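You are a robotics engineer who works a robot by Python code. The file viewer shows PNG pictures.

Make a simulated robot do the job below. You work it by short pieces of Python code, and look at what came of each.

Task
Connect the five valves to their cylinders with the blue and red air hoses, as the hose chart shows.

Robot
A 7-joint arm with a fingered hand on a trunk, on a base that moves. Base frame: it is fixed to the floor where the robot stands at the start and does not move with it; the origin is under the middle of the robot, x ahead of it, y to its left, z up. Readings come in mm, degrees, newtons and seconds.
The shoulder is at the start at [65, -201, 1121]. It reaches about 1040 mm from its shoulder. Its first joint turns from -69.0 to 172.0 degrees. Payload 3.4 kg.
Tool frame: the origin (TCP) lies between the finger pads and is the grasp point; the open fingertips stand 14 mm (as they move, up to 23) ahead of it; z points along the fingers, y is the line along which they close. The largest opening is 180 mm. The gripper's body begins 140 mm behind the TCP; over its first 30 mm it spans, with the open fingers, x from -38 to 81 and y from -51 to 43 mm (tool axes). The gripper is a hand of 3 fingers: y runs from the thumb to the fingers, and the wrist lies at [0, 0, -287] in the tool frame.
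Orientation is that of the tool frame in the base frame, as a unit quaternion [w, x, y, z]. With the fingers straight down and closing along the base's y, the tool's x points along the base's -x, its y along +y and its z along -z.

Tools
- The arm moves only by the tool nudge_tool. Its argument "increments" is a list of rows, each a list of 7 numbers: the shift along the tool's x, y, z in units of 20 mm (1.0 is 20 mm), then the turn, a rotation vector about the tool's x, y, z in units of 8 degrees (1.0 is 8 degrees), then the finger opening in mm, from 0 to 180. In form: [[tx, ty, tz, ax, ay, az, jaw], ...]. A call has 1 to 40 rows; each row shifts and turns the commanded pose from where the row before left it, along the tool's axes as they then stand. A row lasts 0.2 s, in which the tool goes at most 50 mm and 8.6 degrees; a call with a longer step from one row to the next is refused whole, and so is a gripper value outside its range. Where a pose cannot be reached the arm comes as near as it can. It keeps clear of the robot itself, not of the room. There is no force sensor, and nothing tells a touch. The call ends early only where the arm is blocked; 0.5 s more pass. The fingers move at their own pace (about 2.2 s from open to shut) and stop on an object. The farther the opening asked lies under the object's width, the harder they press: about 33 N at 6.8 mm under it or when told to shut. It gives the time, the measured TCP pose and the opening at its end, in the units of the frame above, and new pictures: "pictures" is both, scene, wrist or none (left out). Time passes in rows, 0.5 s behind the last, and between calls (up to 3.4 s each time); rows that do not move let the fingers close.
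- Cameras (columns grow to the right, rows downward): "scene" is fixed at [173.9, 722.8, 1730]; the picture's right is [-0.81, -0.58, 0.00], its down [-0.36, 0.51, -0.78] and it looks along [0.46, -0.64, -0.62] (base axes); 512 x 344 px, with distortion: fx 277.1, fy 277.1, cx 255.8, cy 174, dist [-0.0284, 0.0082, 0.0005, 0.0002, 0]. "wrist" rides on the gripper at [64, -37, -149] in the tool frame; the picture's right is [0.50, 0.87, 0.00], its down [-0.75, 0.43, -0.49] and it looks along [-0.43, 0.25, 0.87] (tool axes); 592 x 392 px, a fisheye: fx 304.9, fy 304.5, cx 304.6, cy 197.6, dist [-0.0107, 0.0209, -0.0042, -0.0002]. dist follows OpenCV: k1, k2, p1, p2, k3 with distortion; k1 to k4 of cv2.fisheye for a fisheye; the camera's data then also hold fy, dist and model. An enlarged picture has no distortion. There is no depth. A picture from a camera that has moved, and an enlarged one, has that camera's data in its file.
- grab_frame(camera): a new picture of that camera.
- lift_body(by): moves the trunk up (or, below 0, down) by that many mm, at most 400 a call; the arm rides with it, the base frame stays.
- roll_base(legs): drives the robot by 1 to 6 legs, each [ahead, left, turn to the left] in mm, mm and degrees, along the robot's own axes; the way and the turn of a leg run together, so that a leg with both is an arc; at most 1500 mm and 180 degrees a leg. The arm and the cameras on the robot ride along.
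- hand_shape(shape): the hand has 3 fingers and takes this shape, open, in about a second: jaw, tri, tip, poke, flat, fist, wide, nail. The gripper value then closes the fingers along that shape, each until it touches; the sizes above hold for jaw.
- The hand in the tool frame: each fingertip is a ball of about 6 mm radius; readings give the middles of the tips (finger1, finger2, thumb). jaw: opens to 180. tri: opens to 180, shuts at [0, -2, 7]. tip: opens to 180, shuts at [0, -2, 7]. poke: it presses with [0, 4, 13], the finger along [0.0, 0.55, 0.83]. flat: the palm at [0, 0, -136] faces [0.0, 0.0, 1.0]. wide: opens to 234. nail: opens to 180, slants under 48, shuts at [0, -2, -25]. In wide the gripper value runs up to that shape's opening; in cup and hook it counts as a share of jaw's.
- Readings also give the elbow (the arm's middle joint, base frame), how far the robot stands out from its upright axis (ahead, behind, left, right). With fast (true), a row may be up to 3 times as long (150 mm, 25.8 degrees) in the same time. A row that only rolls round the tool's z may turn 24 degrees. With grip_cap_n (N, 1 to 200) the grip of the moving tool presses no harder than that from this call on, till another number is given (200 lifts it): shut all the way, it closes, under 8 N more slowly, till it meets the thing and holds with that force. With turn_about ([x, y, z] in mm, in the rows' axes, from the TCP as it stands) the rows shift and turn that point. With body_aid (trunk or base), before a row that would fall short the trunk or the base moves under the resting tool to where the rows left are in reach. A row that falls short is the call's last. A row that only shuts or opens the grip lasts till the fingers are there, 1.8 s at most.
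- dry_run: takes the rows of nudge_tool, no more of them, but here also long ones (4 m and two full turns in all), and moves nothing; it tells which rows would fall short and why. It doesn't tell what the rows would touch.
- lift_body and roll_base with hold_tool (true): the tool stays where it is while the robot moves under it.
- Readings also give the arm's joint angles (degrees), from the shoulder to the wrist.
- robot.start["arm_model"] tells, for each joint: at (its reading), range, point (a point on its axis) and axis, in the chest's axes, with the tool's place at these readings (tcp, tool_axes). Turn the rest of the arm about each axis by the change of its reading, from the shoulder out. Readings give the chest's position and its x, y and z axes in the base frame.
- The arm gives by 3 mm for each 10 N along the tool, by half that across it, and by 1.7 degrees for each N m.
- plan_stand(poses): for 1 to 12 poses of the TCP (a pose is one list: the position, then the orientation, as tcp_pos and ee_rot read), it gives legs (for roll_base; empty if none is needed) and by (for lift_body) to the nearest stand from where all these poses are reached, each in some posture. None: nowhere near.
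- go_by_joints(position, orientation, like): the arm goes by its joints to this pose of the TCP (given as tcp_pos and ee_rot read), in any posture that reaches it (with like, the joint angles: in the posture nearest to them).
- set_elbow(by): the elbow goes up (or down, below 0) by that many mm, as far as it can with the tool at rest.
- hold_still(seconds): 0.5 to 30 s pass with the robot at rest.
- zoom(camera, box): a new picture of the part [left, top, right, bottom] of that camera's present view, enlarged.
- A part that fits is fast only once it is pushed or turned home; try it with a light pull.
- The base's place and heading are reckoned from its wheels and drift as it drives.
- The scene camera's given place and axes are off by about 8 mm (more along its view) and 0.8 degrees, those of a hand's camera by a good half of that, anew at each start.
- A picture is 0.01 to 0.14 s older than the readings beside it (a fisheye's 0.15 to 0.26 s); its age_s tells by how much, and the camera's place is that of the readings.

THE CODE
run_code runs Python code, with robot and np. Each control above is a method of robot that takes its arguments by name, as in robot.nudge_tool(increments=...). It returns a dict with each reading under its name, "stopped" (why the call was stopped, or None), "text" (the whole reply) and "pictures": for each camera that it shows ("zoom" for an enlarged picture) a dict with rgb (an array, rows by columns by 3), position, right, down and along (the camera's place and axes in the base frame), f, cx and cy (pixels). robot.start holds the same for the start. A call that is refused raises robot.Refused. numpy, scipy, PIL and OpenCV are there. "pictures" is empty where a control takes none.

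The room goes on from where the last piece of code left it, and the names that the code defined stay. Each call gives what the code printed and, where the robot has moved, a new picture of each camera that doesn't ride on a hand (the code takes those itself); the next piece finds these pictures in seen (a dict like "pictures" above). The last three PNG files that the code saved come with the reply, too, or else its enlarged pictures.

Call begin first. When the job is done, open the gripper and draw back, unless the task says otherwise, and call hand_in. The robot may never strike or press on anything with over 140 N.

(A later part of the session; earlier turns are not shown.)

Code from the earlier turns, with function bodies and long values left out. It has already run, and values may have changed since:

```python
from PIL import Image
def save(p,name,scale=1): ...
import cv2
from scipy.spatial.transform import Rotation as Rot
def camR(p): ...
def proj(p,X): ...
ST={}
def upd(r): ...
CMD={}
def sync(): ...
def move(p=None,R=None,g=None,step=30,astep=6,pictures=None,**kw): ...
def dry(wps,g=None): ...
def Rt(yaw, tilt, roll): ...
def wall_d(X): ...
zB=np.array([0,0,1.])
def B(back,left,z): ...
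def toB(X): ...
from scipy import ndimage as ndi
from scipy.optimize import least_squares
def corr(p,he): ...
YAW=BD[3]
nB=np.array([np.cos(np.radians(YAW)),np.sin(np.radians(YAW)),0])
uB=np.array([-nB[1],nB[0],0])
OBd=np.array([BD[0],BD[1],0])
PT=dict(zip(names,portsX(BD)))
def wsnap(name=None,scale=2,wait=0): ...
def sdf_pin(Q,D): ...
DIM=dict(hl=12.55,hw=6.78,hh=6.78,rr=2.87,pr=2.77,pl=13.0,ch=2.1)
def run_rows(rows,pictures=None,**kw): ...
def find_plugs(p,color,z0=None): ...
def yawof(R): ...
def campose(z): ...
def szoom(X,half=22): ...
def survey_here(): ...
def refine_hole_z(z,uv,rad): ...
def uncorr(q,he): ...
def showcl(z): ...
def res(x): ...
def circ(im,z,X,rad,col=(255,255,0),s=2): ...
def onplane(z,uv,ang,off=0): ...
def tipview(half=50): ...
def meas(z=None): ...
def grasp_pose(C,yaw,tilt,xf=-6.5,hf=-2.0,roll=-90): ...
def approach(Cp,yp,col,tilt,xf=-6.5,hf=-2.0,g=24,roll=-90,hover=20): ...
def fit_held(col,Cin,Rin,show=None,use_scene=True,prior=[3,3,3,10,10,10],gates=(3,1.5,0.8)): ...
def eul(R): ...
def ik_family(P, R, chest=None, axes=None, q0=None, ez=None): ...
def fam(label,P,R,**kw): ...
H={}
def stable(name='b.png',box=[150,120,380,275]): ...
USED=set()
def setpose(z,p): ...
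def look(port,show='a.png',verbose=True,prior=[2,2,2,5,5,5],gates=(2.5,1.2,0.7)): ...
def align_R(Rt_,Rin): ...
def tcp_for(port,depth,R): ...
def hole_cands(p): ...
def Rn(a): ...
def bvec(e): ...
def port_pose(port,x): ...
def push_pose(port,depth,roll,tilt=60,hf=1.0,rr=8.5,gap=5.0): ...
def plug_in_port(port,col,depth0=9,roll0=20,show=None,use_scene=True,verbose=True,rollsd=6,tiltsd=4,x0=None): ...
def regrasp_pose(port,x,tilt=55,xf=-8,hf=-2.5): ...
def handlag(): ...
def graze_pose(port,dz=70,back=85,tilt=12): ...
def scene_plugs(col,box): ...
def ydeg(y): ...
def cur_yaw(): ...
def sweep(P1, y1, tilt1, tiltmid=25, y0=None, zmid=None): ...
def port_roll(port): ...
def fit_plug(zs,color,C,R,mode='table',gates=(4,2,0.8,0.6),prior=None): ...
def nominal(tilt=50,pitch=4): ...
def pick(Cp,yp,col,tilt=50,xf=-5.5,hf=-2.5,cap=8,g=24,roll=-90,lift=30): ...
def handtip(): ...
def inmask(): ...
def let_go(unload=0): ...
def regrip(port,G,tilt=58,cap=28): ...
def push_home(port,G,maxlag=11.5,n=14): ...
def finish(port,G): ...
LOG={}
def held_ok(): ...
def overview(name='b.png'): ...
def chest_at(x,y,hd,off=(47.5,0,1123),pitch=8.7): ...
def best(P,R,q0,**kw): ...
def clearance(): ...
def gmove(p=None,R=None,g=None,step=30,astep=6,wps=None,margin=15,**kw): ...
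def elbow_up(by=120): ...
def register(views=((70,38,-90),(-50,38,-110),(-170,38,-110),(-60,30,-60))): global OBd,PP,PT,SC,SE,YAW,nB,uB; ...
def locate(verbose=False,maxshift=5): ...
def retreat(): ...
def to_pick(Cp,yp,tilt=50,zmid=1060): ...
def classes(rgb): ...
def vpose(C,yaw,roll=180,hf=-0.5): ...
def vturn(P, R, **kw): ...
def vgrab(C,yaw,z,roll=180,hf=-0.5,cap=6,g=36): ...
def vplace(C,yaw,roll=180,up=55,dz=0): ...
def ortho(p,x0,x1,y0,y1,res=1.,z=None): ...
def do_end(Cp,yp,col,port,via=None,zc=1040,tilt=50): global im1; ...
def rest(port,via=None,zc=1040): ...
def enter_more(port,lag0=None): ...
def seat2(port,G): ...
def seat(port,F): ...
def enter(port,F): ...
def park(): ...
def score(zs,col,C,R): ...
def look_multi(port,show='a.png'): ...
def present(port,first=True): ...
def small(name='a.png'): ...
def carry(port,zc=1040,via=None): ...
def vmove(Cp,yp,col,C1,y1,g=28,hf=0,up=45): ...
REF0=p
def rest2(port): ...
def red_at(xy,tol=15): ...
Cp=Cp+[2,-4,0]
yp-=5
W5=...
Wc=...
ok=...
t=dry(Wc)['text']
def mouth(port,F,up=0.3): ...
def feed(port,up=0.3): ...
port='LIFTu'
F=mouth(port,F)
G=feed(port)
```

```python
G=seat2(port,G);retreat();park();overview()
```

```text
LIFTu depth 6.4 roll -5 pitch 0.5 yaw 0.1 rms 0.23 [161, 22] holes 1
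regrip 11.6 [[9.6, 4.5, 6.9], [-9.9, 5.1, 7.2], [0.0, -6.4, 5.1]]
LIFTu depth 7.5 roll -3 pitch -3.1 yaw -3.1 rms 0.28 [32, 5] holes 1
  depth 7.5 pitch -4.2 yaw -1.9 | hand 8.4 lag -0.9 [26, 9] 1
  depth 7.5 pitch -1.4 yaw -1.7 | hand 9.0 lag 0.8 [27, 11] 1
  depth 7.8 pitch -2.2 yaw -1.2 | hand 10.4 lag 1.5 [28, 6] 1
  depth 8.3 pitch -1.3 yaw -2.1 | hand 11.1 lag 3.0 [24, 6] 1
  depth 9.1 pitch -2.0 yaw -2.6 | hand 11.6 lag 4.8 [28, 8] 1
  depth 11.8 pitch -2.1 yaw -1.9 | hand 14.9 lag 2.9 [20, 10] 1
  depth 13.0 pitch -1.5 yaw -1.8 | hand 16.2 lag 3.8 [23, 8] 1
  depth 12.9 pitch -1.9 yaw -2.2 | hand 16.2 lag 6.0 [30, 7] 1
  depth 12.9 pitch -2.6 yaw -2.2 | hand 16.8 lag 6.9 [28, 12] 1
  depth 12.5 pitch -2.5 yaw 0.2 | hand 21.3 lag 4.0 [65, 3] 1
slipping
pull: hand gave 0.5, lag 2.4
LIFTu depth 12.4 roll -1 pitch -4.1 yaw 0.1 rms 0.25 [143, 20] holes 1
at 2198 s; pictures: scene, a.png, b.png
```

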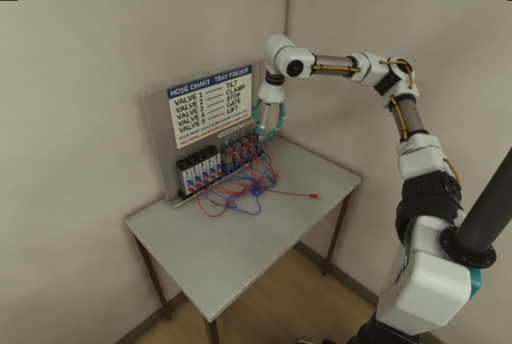

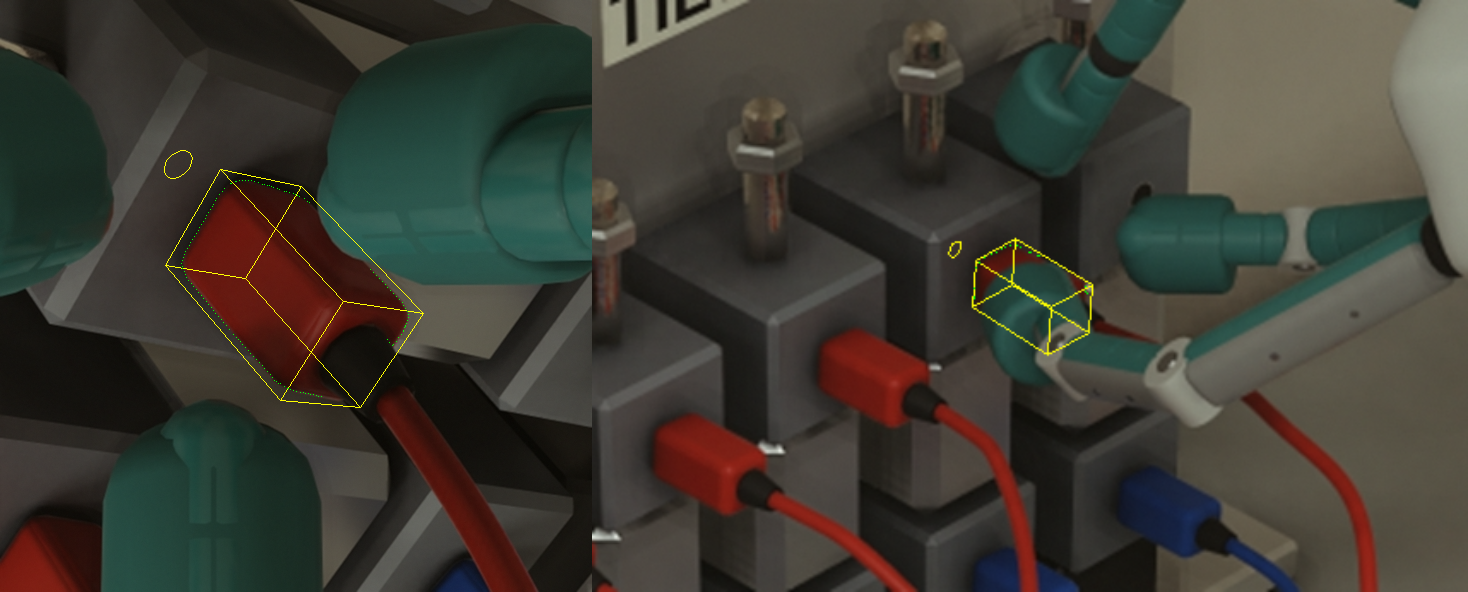

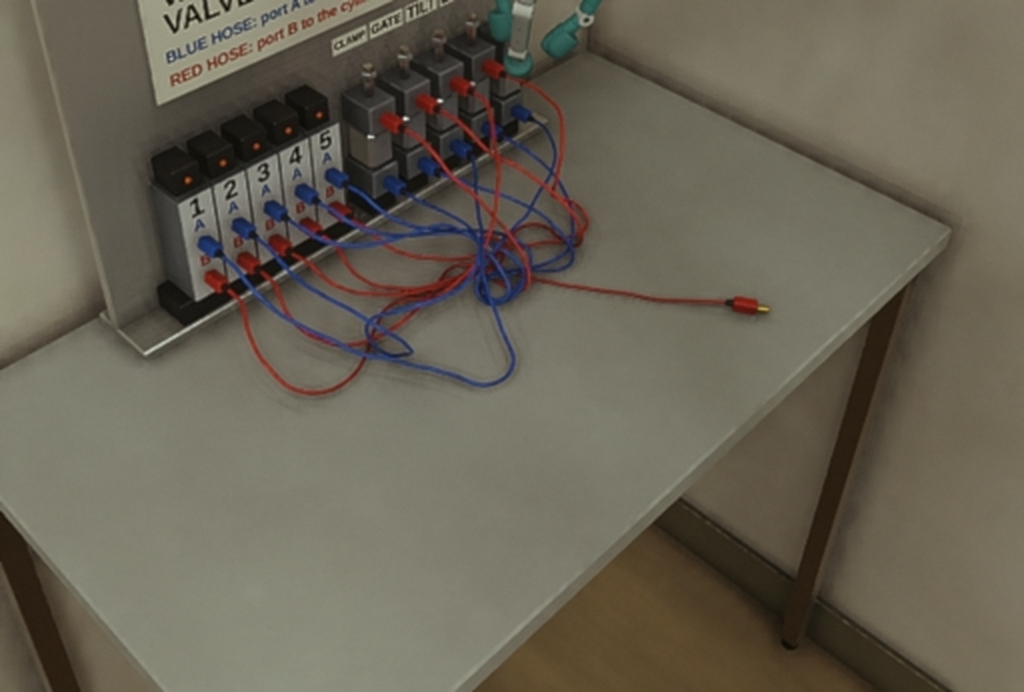

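```python
upd(robot.lift_body(by=-40));sync()
gmove(B(220,-150,1180),Rt(YAW,20,-90),step=40)
port='STOPu';H['Cin'],H['Rin']=np.array([0,2.2,15.8]),nominal(50,7)[1]
Ri=Rn(0)@align_R(Rt(YAW,50,-90),H['Rin'])
gmove(tcp_for(port,-70,Ri)+[0,0,40],Ri,step=30,g=16);sync();elbow_up()
VW=[]
for dx,dl,dz in [(-40,30,25),(-40,0,15),(-14,0,5),(-14,-15,15),(-5,0,0)]:
    gmove(tcp_for(port,dx,Ri)+bvec([0,dl,dz]),Ri,step=15);upd(robot.hold_still(seconds=0.7));p=locate(True);print(p['d']);VW.append(p)
def plane_img(p,d,l0=-340,l1=-100,z0=1060,z1=1220,s=2):
    L,Z=np.meshgrid(np.arange(l1,l0,-1/s),np.arange(z1,z0,-1/s));X=OBd+d*nB+L[...,None]*uB+Z[...,None]*zB
    U=proj(p,X.reshape(-1,3)).reshape(L.shape+(2,)).astype(np.float32)
    return cv2.remap(p['rgb'],U[...,0],U[...,1],cv2.INTER_CUBIC),X,U
print(B(10,0,0)-OBd,nB)
Image.fromarray(np.vstack([np.hstack([plane_img(q,55)[0] for q in [REF0]+VW[:2]]),np.hstack([plane_img(q,55)[0] for q in VW[2:]])])).save('b.png')
Image.fromarray(cv2.resize(VW[-1]['rgb'],None,fx=2,fy=2,interpolation=cv2.INTER_CUBIC)).save('a.png')
```

```text
holes ['STOPu'] 0.01
[ 0.73 -1.21 -0.54  0.03  0.03  0.01]
holes ['STOPu'] 0.01
[ 1.16 -0.56 -0.48  0.01  0.04  0.01]
holes ['STOPu'] 0.01
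[ 0.71 -0.42 -0.49 -0.    0.03  0.01]
[0.74 0.28 0.23 0.   0.   0.  ]
holes ['STOPu'] 0.01
[-0.19  0.1  -0.53 -0.02 -0.   -0.  ]
[-9.88  1.56  0.  ] [ 0.99 -0.16 -0.  ]
at 2222 s; pictures: scene, b.png, a.png
```

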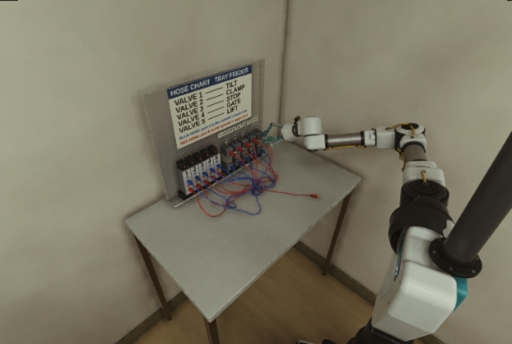

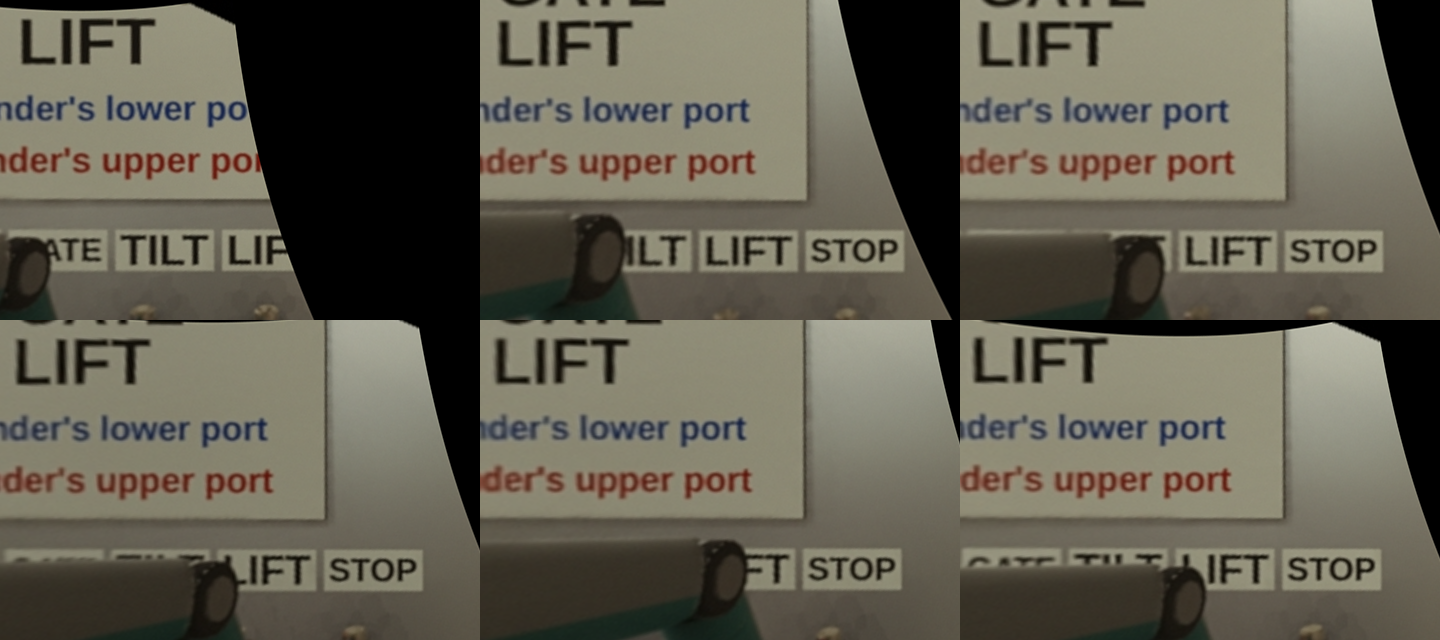

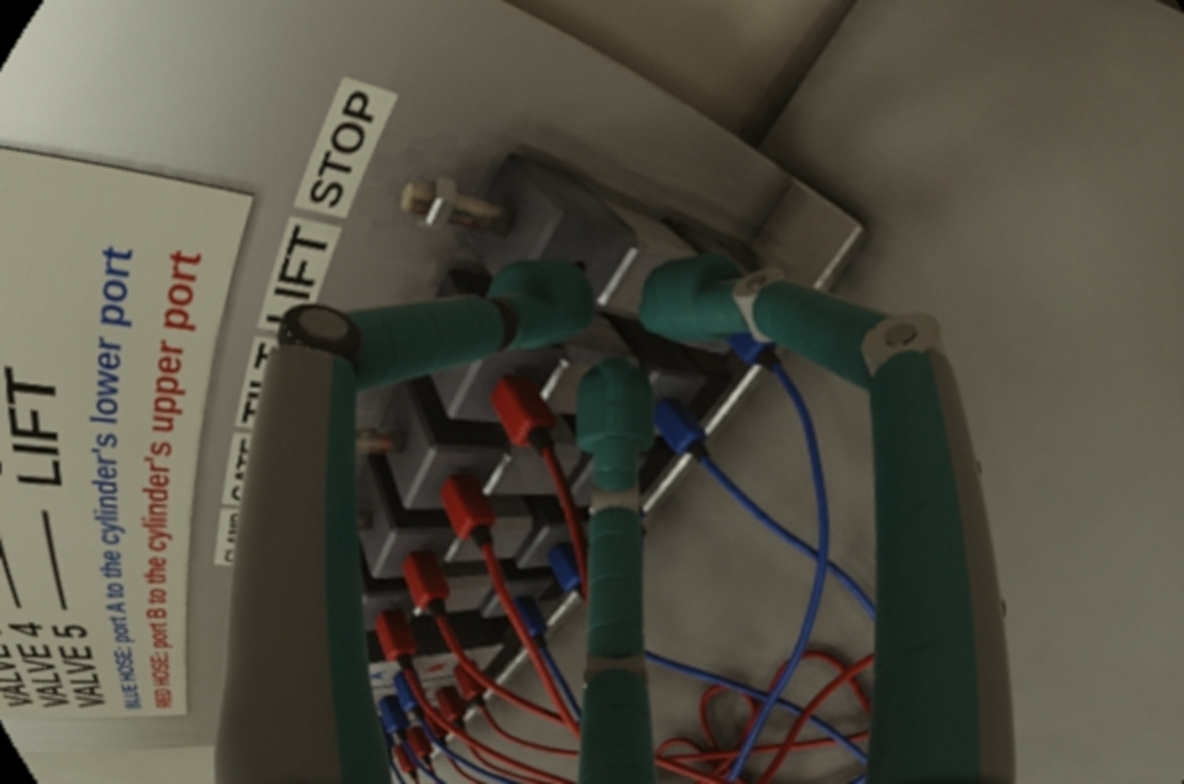

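```python
D0=58
refimg,Xg,_=plane_img(VW[2],D0);refg=refimg.astype(np.float32).mean(2)
cent=[(60,42),(125,42),(60,110),(125,110),(185,110),(245,110),(70,160),(135,160),(195,160),(250,160),(352,250),(395,250),(292,250)]
cent=[(x,y) for x,y in cent];hw=20
def patches(p,maxs=14):
    im,X,U=plane_img(p,D0);g=im.astype(np.float32).mean(2);out={}
    for i,(x,y) in enumerate(cent):
        T=refg[y-hw:y+hw+1,x-hw:x+hw+1];x0,y0=max(0,x-hw-maxs),max(0,y-hw-maxs);W=g[y0:y+hw+maxs+1,x0:x+hw+maxs+1]
        r=cv2.matchTemplate(W,T,cv2.TM_CCOEFF_NORMED);j,k=np.unravel_index(r.argmax(),r.shape)
        if r.max()<0.9 or j in(0,r.shape[0]-1) or k in(0,r.shape[1]-1): continue
        sx=0.5*(r[j,k-1]-r[j,k+1])/(r[j,k-1]-2*r[j,k]+r[j,k+1]);sy=0.5*(r[j-1,k]-r[j+1,k])/(r[j-1,k]-2*r[j,k]+r[j+1,k])
        xx,yy=x0+k+sx+hw,y0+j+sy+hw
        out[i]=np.array([ndi.map_coordinates(U[...,c],[[yy],[xx]],order=1)[0] for c in (0,1)],float)
    return out
views=[REF0]+VW;MS=[patches(p) for p in views];print([len(m) for m in MS])
holesM=[]
for p,hs in zip(views,[['CLAMPu','GATEu','LIFTu']]+[['STOPu']]*5):
    Cn=hole_cands(p);m={}
    for h in hs:
        if len(Cn):
            D=np.linalg.norm(Cn-proj(p,PT[h]).reshape(2),axis=1)
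            if D.min()<2: m[h]=Cn[D.argmin()]
    holesM.append(m)
holesM[5]={}
print(holesM)
LM0=np.array([Xg[y,x] for x,y in cent]);n=len(cent)
def resb(v):
    X=LM0+v[:3*n].reshape(n,3);out=[]
    for k,p in enumerate(views):
        d=v[3*n+6*k:3*n+6*k+6];q=corr(p,d)
        for i,u in MS[k].items(): out.append((proj(q,X[i]).reshape(2)-u)/0.15)
        for h,u in holesM[k].items(): out.append((proj(q,PT[h]).reshape(2)-u)/0.15)
        out.append(d/np.array([.6,.6,.6,.08,.08,.08]))
    out.append(v[:3*n]/6);return np.concatenate(out)
s=least_squares(resb,np.zeros(3*n+6*len(views)),loss='soft_l1');LM=LM0+s.x[:3*n].reshape(n,3)
print(np.sqrt(np.mean(s.fun**2)));print(np.array([toB(x) for x in LM]).round(1));print(s.x[3*n:].reshape(-1,6).round(2))
```

```text
[8, 13, 13, 13, 13, 13]
[{'CLAMPu': array([234.57, 243.49]), 'GATEu': array([258.12, 196.33]), 'LIFTu': array([327.32,  68.89])}, {'STOPu': array([312.27,  87.64])}, {'STOPu': array([284.07, 114.87])}, {'STOPu': array([288.7 , 130.27])}, {}, {}]
0.4761548914230324
[[ -49.9 -138.4 1197. ]
 [ -49.7 -169.8 1197. ]
 [ -49.7 -138.6 1164.3]
 [ -49.5 -169.9 1164.3]
 [ -49.4 -198.8 1164.3]
 [ -49.3 -227.6 1164.3]
 [ -49.5 -143.7 1140.2]
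 [ -49.5 -174.8 1140.3]
 [ -49.3 -203.7 1140.3]
 [ -49.3 -230.1 1140.3]
 [ -50.6 -278.5 1096.8]
 [ -50.3 -299.4 1096.9]
 [ -50.7 -249.6 1096.8]]
[[ 0.02 -0.04 -0.02 -0.    0.01 -0.03]
 [-0.01 -0.05  0.1   0.   -0.01  0.04]
 [ 0.13  0.19 -0.73 -0.   -0.01 -0.03]
 [-0.03  0.01  0.2   0.03  0.01  0.02]
 [ 0.74 -0.07  0.13 -0.01  0.04  0.03]
 [ 0.3  -0.71  0.34  0.02  0.06  0.02]]
at 2222 s; pictures: none, as the robot has not moved
```

```python
locate_old=locate
def locate(verbose=False,maxshift=5):
    p=wsnap();m=patches(p)
    X=[LM[i] for i in m];U=[m[i] for i in m];sg=[0.3]*len(m);nh=0
    if 'STOPu' not in USED and H.get('usehole',True):
        Cn=hole_cands(p)
        if len(Cn):
            D=np.linalg.norm(Cn-proj(p,PT['STOPu']).reshape(2),axis=1)
            if D.min()<4: X.append(PT['STOPu']);U.append(Cn[D.argmin()]);sg.append(0.15);nh=1
    dt=camR(p).T@(p['tcp']-campose(p)[0])*0.4
    if not X:
        q=corr(p,np.r_[dt,0,0,0]);q['nh']=0;q['d']=np.r_[dt,0,0,0];return q
    X=np.array(X);U=np.array(U);sg=np.array(sg)[:,None]
    f=lambda x: np.r_[((proj(corr(p,x),X).reshape(-1,2)-U)/sg).ravel(),(x-np.r_[dt,0,0,0])/np.array([.7,.7,.7,.1,.1,.1])]
    s=least_squares(f,np.zeros(6),loss='soft_l1');q=corr(p,s.x);q['nh']=len(X);q['d']=s.x
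    if verbose: print('marks',len(m),'hole',nh,round(np.sqrt(np.mean((s.fun[:-6].reshape(-1,2)*sg)**2)),2))
    return q
H['usehole']=False;p=locate(True);print(toB(campose(p)[0]),toB(CMD['p']),toB(campose(locate_old())[0]));H['usehole']=True
gmove(CMD['p']+bvec([-50,0,35]),step=20,g=24);gmove(B(200,-220,1130),Rt(YAW,20,-90),step=40);gmove(B(260,-100,1130),Rt(YAW,15,-90),step=40)
Cp,yp=red_at(np.array([477,-190]));Cp=Cp+[2,-3,0];yp-=5.5
to_pick(Cp,yp,50);F=pick(Cp,yp,'red',tilt=50);im1=np.array(Image.open('a.png'));print(held_ok());overview()
```

```text
marks 13 hole 0 0.02
[  43.15 -287.18 1031.48] [  42.6  -288.   1031.71] [  43.41 -286.88 1032.08]
[(array([ 477., -190.]), -154)]
over plug [112.5, 51.8, -137.6, 88.8, 115.7, -109.0, 12.7] 214
plug [ 480.78 -193.16  889.5 ] -158.8 0.07 [(118, 44)]
closed [ 0.67  0.69 -0.91] 16.3 [[12.6, 5.1, 5.6], [-10.6, 4.1, 6.4], [0.4, -8.8, 4.8]]
held 17.2 [[10.9, 5.3, 6.2], [-9.9, 4.6, 6.1], [0.0, -8.1, 5.6]] [-0.23  1.08 14.95] [-155.94    3.37    0.24] 0.19 [(63, 0)]
True
at 2266 s; pictures: scene, a.png, b.png
```

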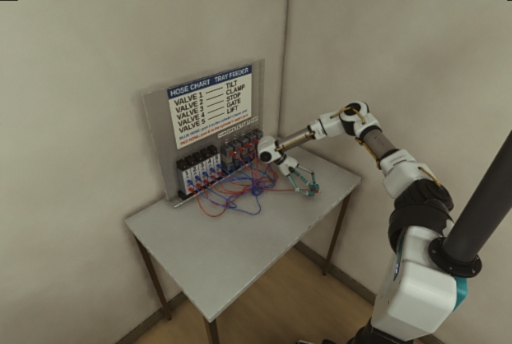

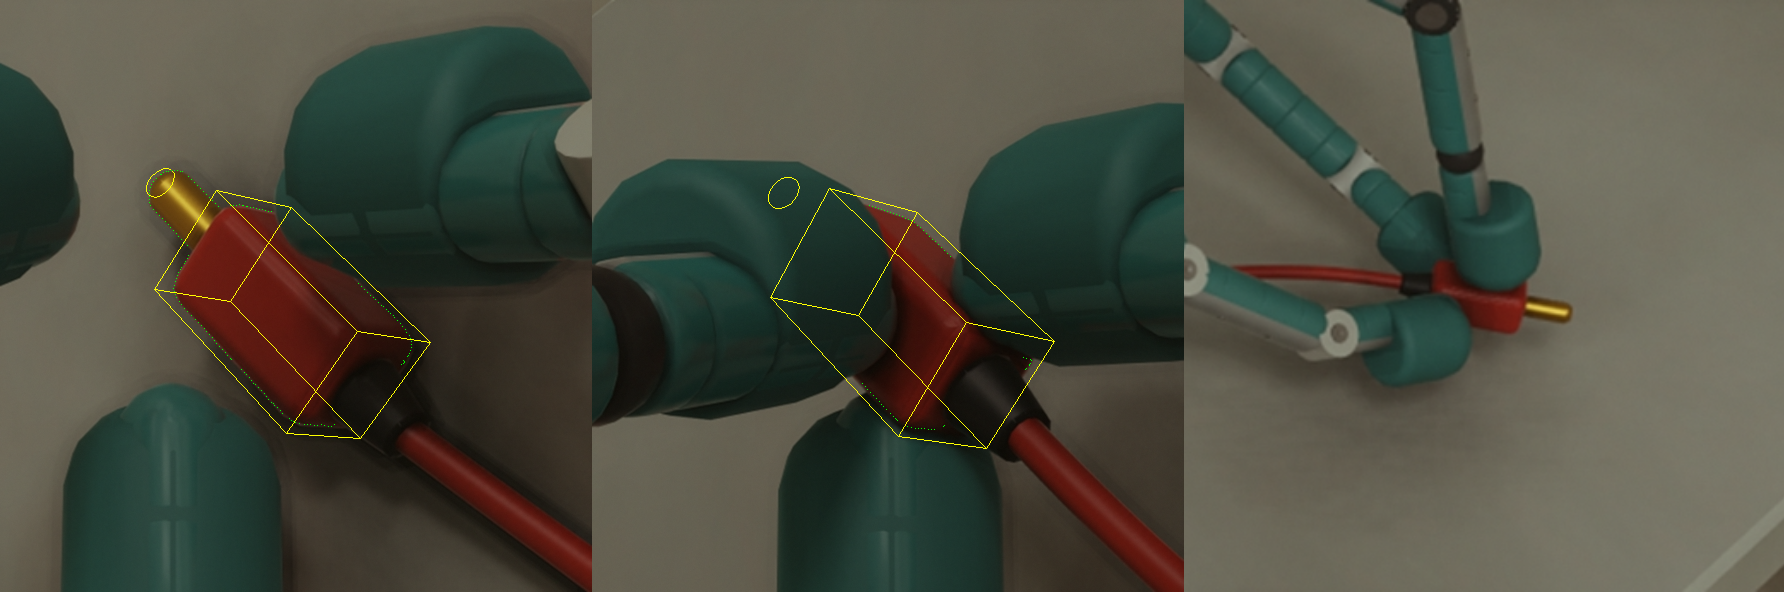

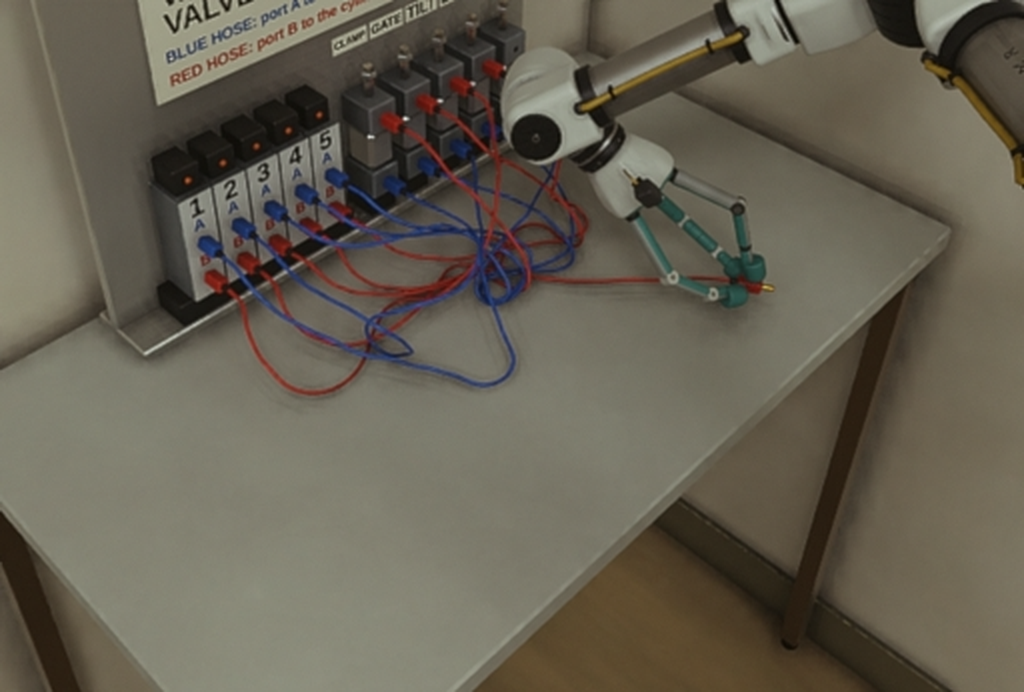

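```python
Wc=[(np.array([520,-200,965.]),Rt(222,36,-90)),(np.array([570,-220,995.]),Rt(255,28,-90)),(np.array([625,-240,1020.]),Rt(288,28,-90)),(np.array([680,-262,1040.]),Rt(320,33,-90)),(B(115,-288,1055),Rt(YAW,40,-90))]
ok=True
for P,R in Wc:
    Fm=ik_family(P,R);print(np.round(P),[(int(q[2]),int(wall_d(e)),int(e[2]),int(q[5]),int(q[6])) for q,e in Fm][:5]);ok&=len(Fm)>2
t=dry(Wc)['text'];print(t[:200])
if ok and t.startswith('every row'):
    for P,R in Wc:
        if wall_d(ST['elbow'])<200 or ST['elbow'][2]<1180: elbow_up()
        gmove(P,R,step=18,astep=6)
    print(ST['joint angles'],ST['fingertips'],held_ok());overview()
```

```text
[ 520. -200.  965.] [(-145, 272, 1357, -97, 0), (-135, 255, 1328, -103, 1), (-125, 245, 1302, -108, 2), (-115, 239, 1279, -112, 2)]
[ 570. -220.  995.] [(-145, 229, 1353, -94, -27), (-135, 219, 1326, -99, -27), (-125, 213, 1303, -103, -28), (-115, 210, 1283, -106, -28), (-105, 208, 1266, -109, -29)]
[ 625. -240. 1020.] [(-145, 201, 1335, -88, -60), (-135, 196, 1312, -91, -61), (-125, 193, 1294, -94, -62), (-115, 191, 1279, -97, -63), (-105, 191, 1265, -99, -64)]
[ 680. -262. 1040.] [(-145, 171, 1296, -76, -95), (-135, 169, 1283, -78, -96), (-125, 169, 1272, -79, -97), (-115, 169, 1264, -81, -97), (-105, 169, 1256, -82, -98)]
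[ 734. -276. 1055.] [(-145, 153, 1260, -56, -135), (-135, 153, 1256, -56, -136), (-125, 153, 1253, -57, -136), (-115, 153, 1250, -57, -136), (-105, 154, 1248, -58, -136)]
every row is in reach
fingertips at the last pose, as now bent (base frame): [[733.0, -287.0, 1046.0], [737.0, -266.0, 1047.0], [744.0, -278.0, 1055.0]]
[136.3, 87.5, -135.0, 108.1, 64.8, -57.3, -136.2] [[10.9, 5.3, 6.2], [-10.0, 4.8, 6.5], [0.3, -8.6, 5.3]] True
at 2285 s; pictures: scene, b.png
```

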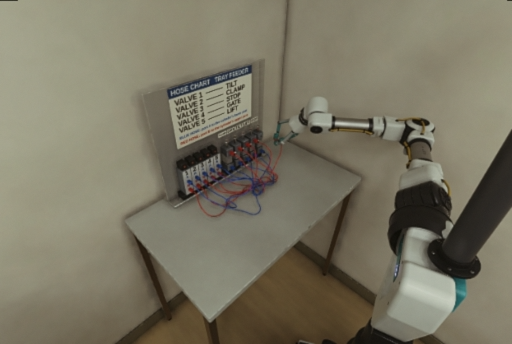

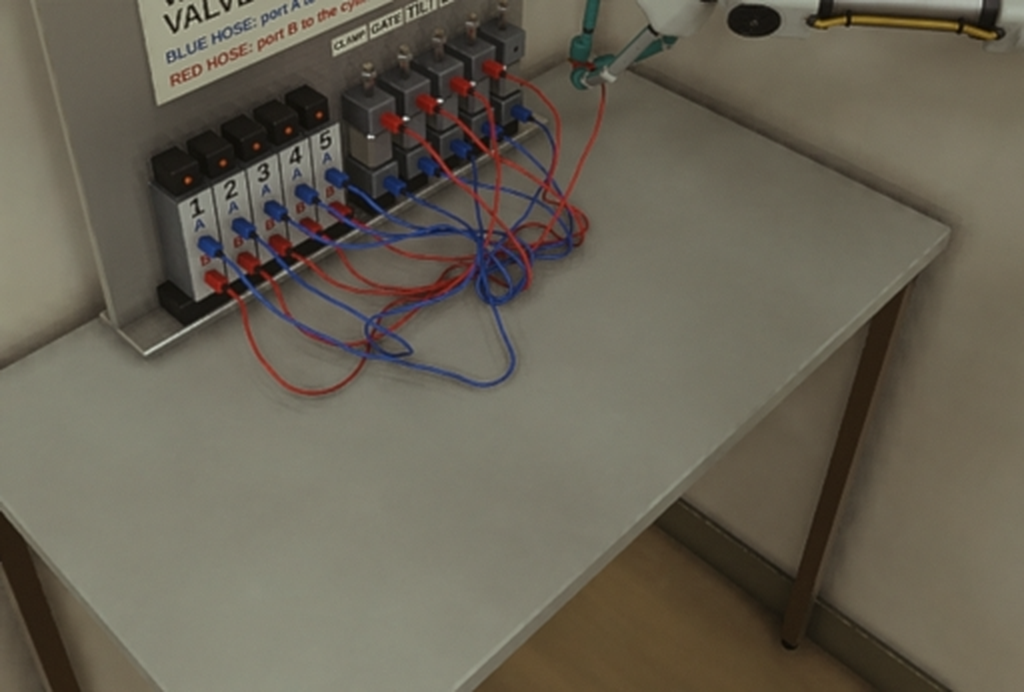

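```python
port='STOPu';F=present(port);print('d',F['p']['d'],ST['fingertips']);overview()
```

```text
marks 13 hole 0 0.04
in hand [ 0.89  1.53 17.22] [-6.72 -8.72  5.4 ] 168
marks 13 hole 0 0.04
tip in/left/up [-14.14  -4.23   6.08] ang left/up [-7.51 16.26] Cin [ 0.91  1.68 17.73] 0.17 [(59, 39), (9, 17)] holes 13
marks 11 hole 1 0.1
in hand [ 0.9   1.41 18.43] [ -8.78 -12.38   6.92] 167
marks 11 hole 1 0.1
tip in/left/up [-11.61   0.27   0.85] ang left/up [-1.2   3.39] Cin [ 0.92  1.56 18.51] 0.22 [(59, 42), (6, 19)] holes 12
d [-0.62  0.09  0.56  0.02  0.02  0.16] [[11.9, 4.1, 5.5], [-10.4, 1.0, 5.2], [-0.6, -6.1, 3.8]]
at 2306 s; pictures: scene, a.png, b.png
```

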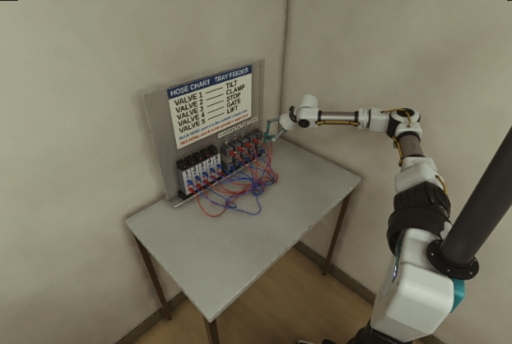

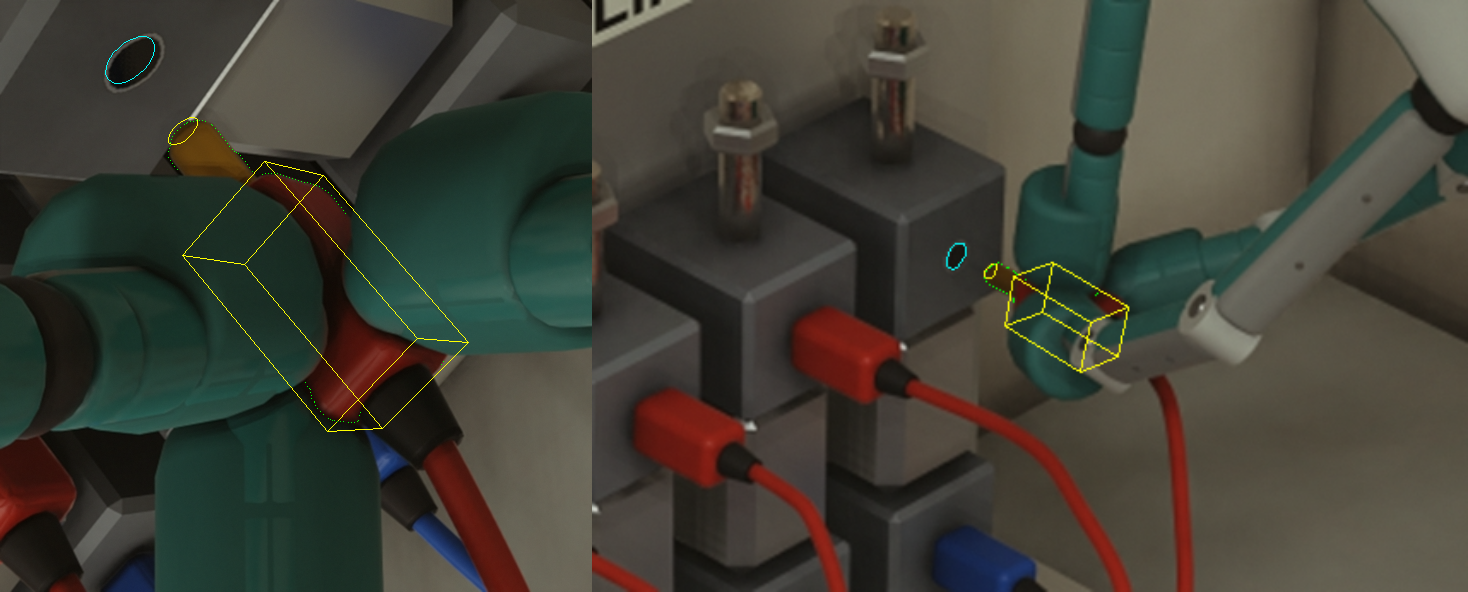

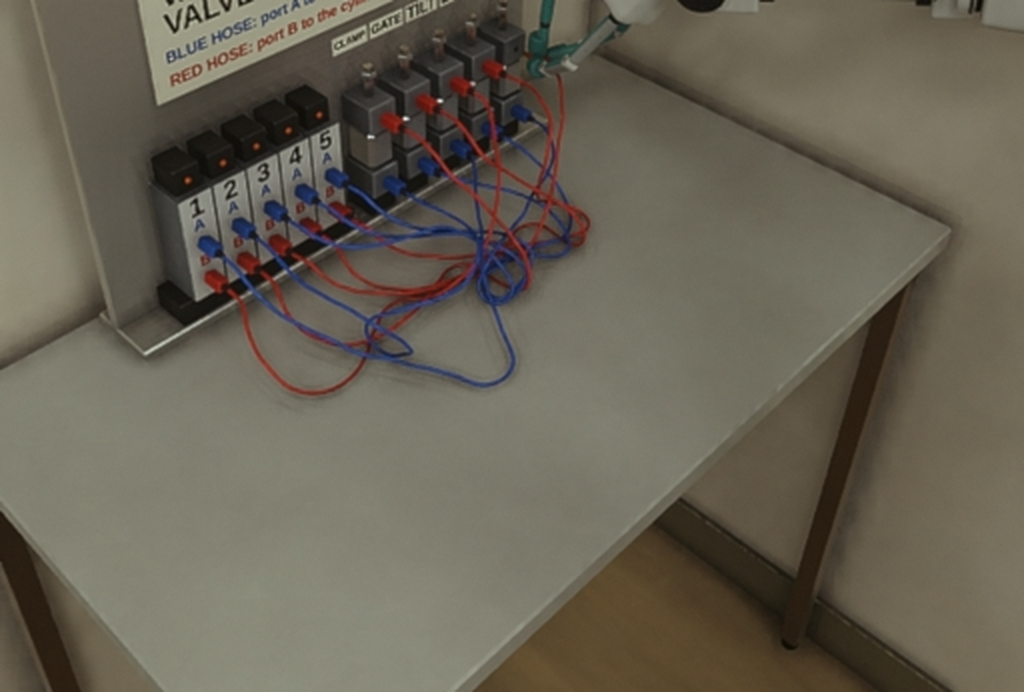

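```python
F=mouth(port,F);H['usehole']=False;G=feed(port);print(ST['fingertips'])
```

```text
marks 11 hole 1 0.15
tip in/left/up [-4.54 -0.3   0.89] ang left/up [-0.71  1.71] Cin [ 1.06  1.51 17.91] 0.17 [(54, 43), (5, 19)] holes 12
marks 11 hole 0 0.04
tip in/left/up [-4.02 -0.35  0.09] ang left/up [-0.33  1.24] Cin [ 1.03  1.54 18.04] 0.15 [(53, 42), (2, 18)] holes 11
marks 11 hole 0 0.04
tip in/left/up [-2.16 -0.03  0.58] ang left/up [-0.29  1.27] Cin [ 0.91  1.44 18.22] 0.17 [(54, 42), (3, 19)] holes 11
  hand [-0.37  0.39 -0.38] lag -0.3 chg 484
  hand [1.68 0.15 0.72] lag -0.3 chg 386
  hand [2.19 0.15 0.57] lag -1.9 chg 877
  hand [3.4  0.29 0.96] lag -2.8 chg 1811
  hand [ 5.98 -1.22  0.4 ] lag -2.3 chg 4921
  hand [ 6.47 -0.94  0.07] lag -3.9 chg 5145
  hand [ 8.75 -0.24 -0.15] lag -3.7 chg 6114
STOPu depth 6.1 roll 10 pitch 0.1 yaw 0.0 rms 0.22 [50, 3] holes 11
[[11.1, 6.5, 5.8], [-11.1, 2.5, 6.3], [0.2, -5.4, 4.4]]
at 2316 s; pictures: scene, b.png, a.png
```

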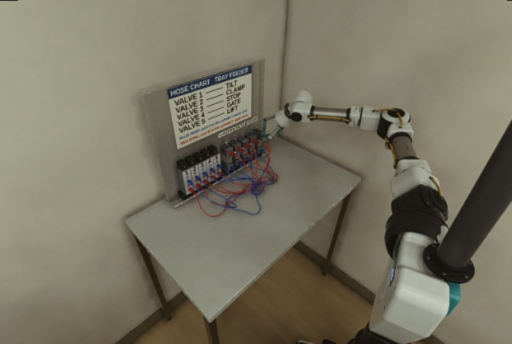

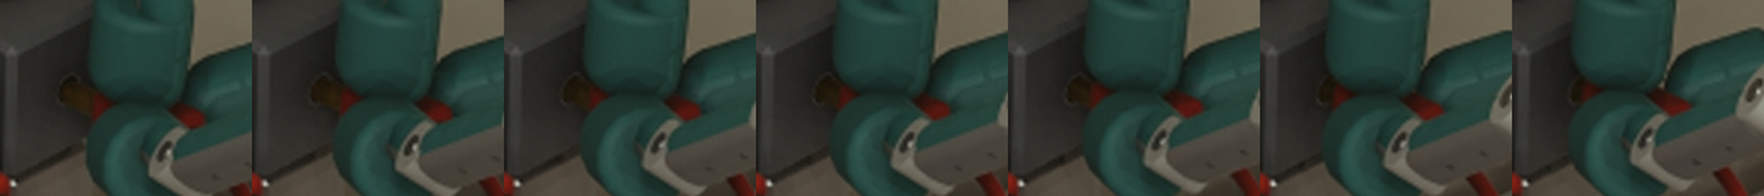

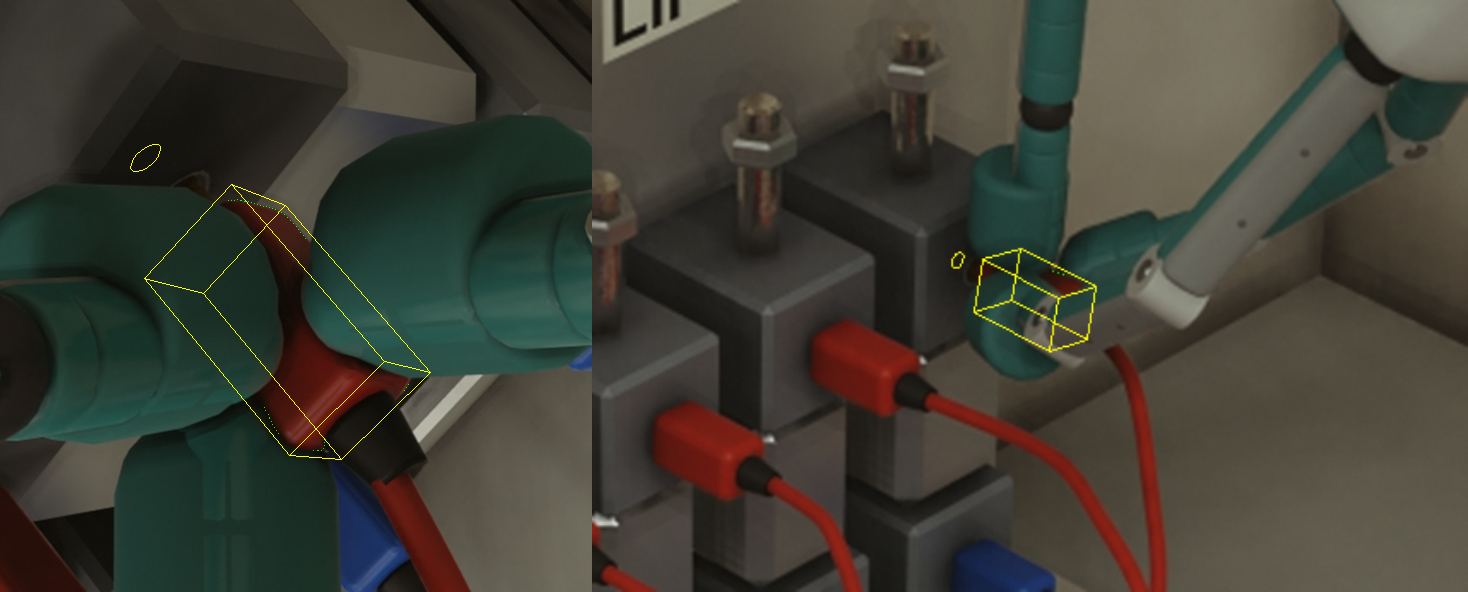

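```python
move(CMD['p']+bvec([1.5,0,0]));upd(robot.hold_still(seconds=0.5));G=plug_in_port(port,'red',7,H['proll'])
assert G['x'][0]>5.5
let_go(2.5);G=plug_in_port(port,'red',G['x'][0],G['x'][3],show='b.png')
G=regrip(port,G);Image.fromarray(np.hstack(G['ims'])).save('a.png')
```

```text
STOPu depth 6.8 roll 11 pitch 0.9 yaw -1.7 rms 0.26 [48, 3] holes 8
STOPu depth 7.2 roll 12 pitch -0.6 yaw -4.7 rms 0.36 [179, 19] holes 3
STOPu depth 7.3 roll 7 pitch -1.3 yaw -4.1 rms 0.35 [172, 23] holes 3
regrip 11.0 [[10.9, 4.9, 7.2], [-9.1, 5.0, 7.5], [0.3, -3.8, 3.4]]
STOPu depth 7.2 roll 3 pitch -6.5 yaw -2.9 rms 0.22 [40, 8] holes 13
at 2327 s; pictures: scene, b.png, a.png
```

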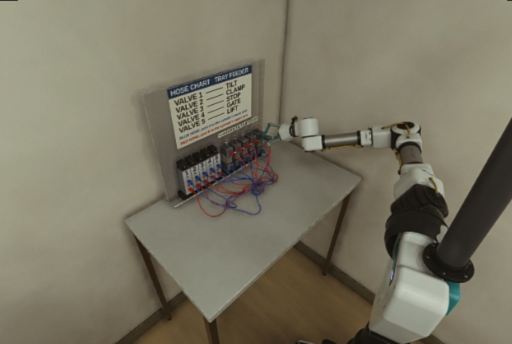

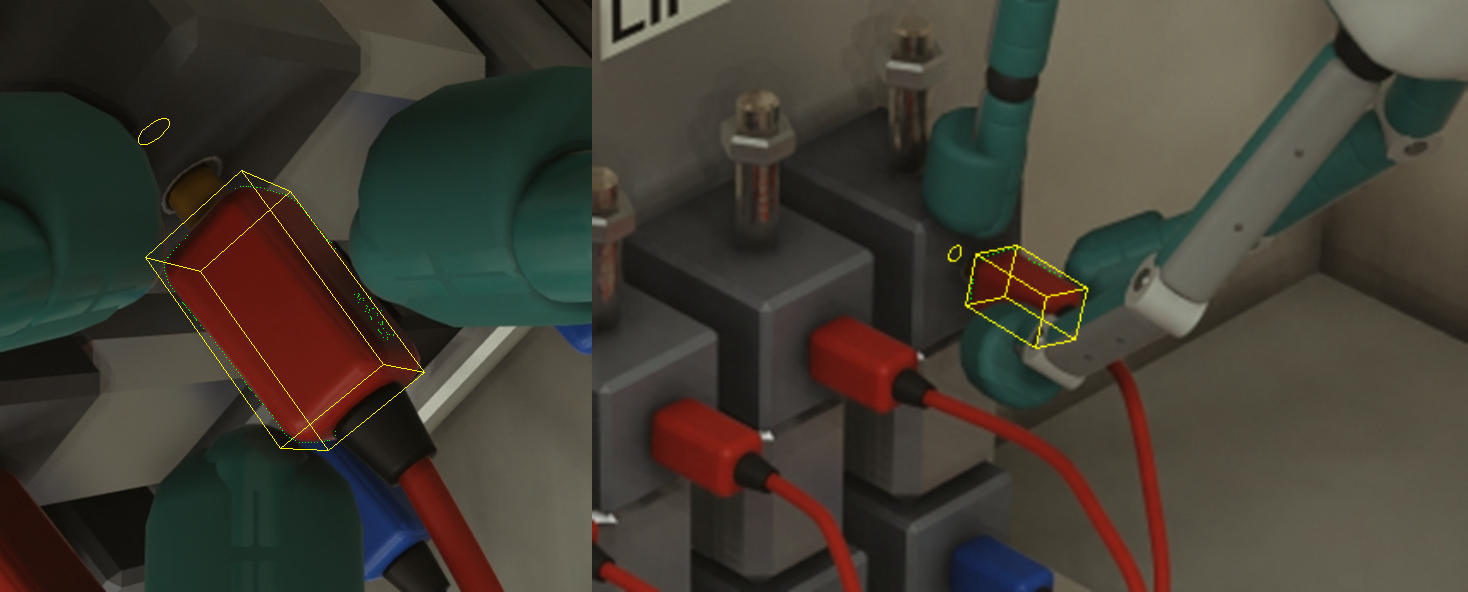

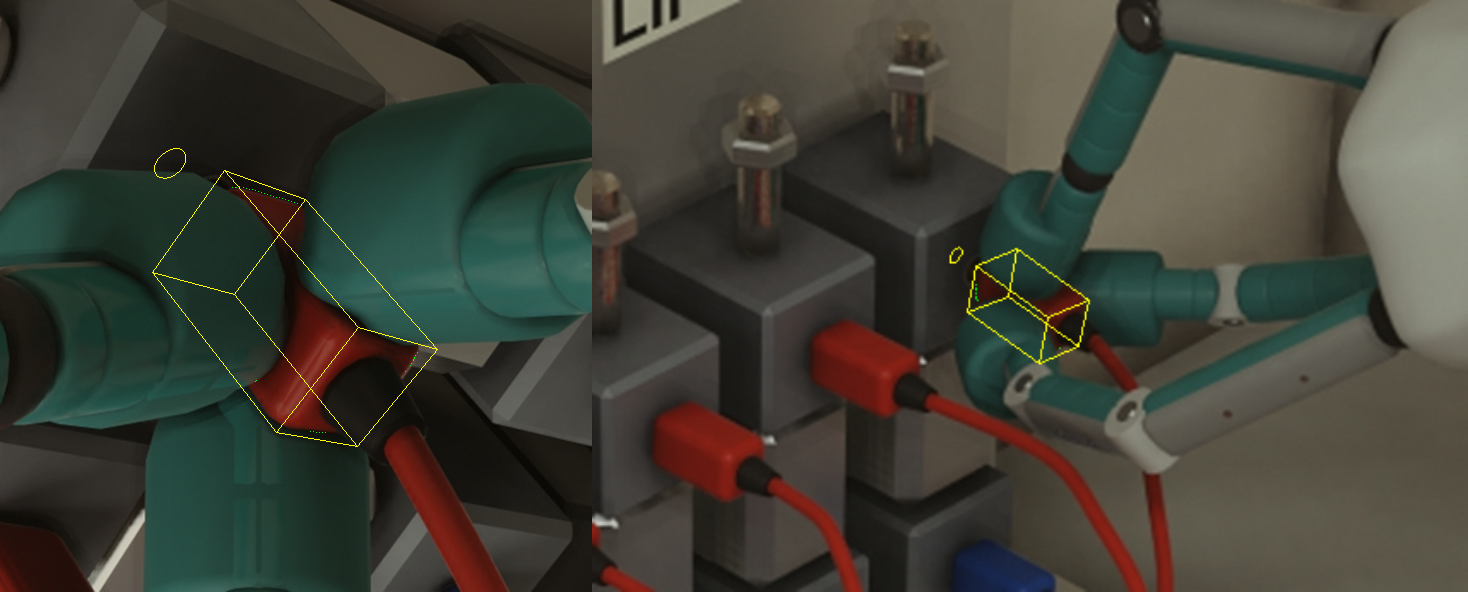

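```python
G=push_home(port,G)
if G['x'][0]<11.3: Image.fromarray(np.hstack(G['ims'])).save('a.png');raise RuntimeError('not home')
G=finish(port,G);LOG[port]=G['x'];retreat();park();overview()
```

```text
depth 7.4 pitch -8.6 yaw -0.7 | hand 6.8 lag 0.4 [34, 4] 13
  depth 7.4 pitch -6.7 yaw -4.0 | hand 7.4 lag 1.9 [36, 3] 13
  depth 7.5 pitch -4.6 yaw -3.8 | hand 7.8 lag 3.7 [42, 2] 13
  depth 7.9 pitch -1.8 yaw -2.5 | hand 8.9 lag 4.9 [46, 3] 13
  depth 7.6 pitch -0.1 yaw -1.4 | hand 9.6 lag 5.7 [41, 4] 13
  depth 7.8 pitch 0.0 yaw -1.1 | hand 10.1 lag 6.7 [41, 4] 13
  depth 9.0 pitch -0.9 yaw -2.2 | hand 11.2 lag 7.1 [44, 8] 13
  depth 13.3 pitch -2.5 yaw -2.3 | hand 14.9 lag 4.9 [37, 8] 13
  depth 13.7 pitch -4.9 yaw -3.1 | hand 15.1 lag 6.1 [34, 7] 13
  depth 13.3 pitch -2.6 yaw -3.0 | hand 15.6 lag 7.2 [41, 8] 13
pull: hand gave 1.4, lag 2.0
STOPu depth 12.8 roll -1 pitch -3.8 yaw -1.9 rms 0.28 [125, 26] holes 13
at 2360 s; pictures: scene, a.png, b.png
```

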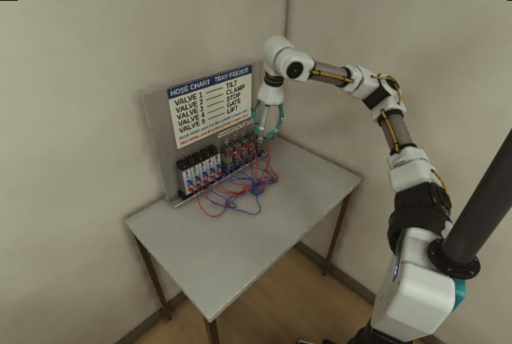

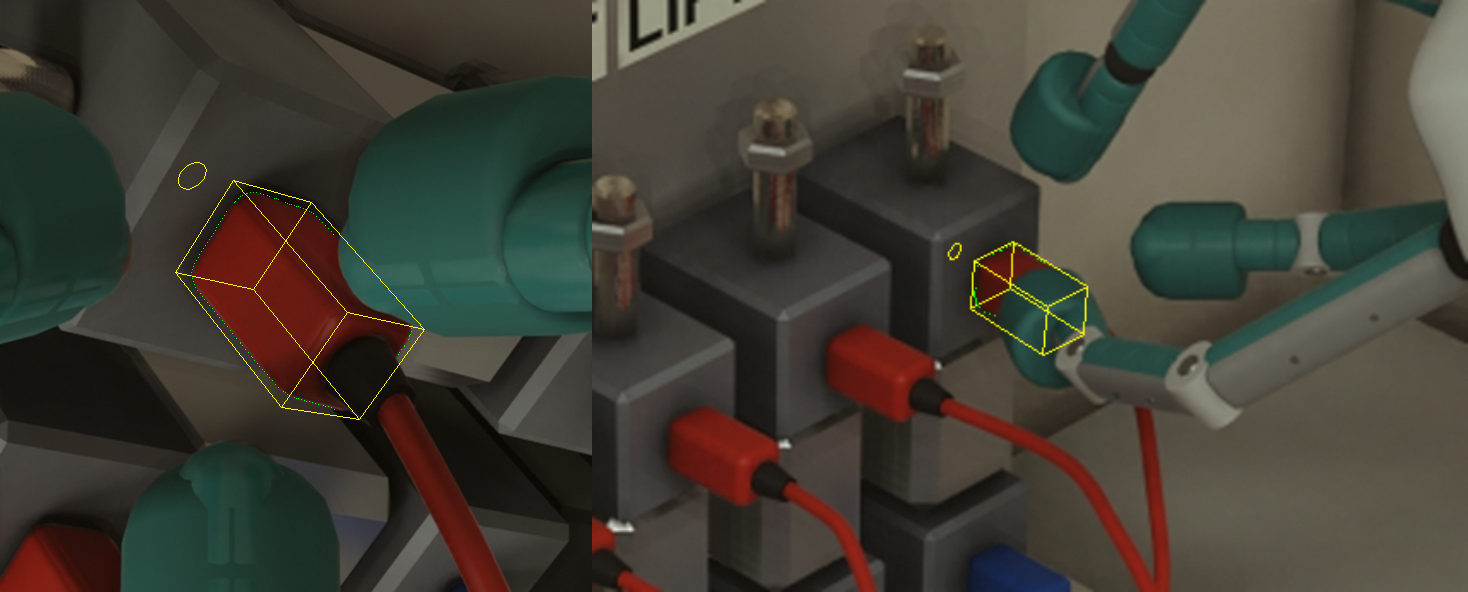

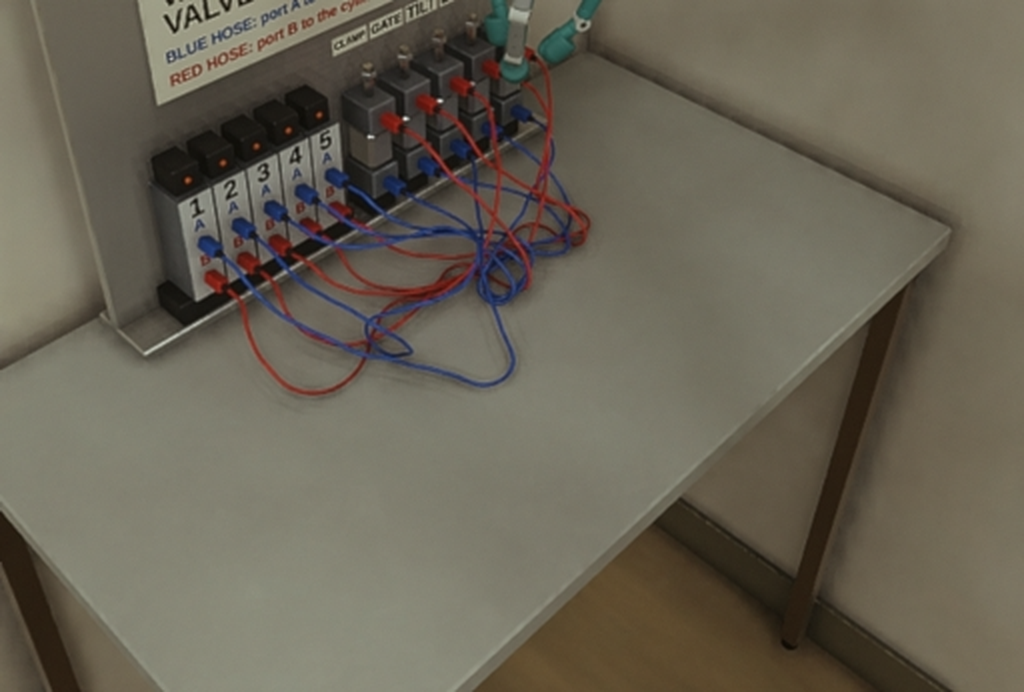

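```python
gmove(B(330,-130,1200),Rt(YAW,10,-90),step=40)
z=robot.zoom(camera='scene',box=[160,60,275,150])['pictures']['zoom'];save(z,'c.png',2)
zv=szoom(PT['3A']+[0,0,-20]-15*nB,24);zc_=szoom(PT['TILTu']+[0,0,-40]-15*nB,26)
save(zv,'a.png',2.5);save(zc_,'b.png',2.5)
print({k:np.round(v[0],1) for k,v in LOG.items()},len(USED))
```

```text
{'3B': np.float64(12.3), '4B': np.float64(12.2), '5B': np.float64(12.1), '1A': np.float64(11.9), '2A': np.float64(12.0), '3A': np.float64(12.3), '4A': np.float64(12.2), '5A': np.float64(12.3), 'LIFTl': np.float64(11.6), 'GATEl': np.float64(12.3), 'STOPl': np.float64(12.4), 'CLAMPl': np.float64(12.1), 'TILTl': np.float64(12.0), 'CLAMPu': np.float64(11.9), 'GATEu': np.float64(13.1), 'TILTu': np.float64(12.4), 'LIFTu': np.float64(12.4), 'STOPu': np.float64(12.8)} 20
at 2362 s; pictures: scene, c.png, a.png, b.png
```

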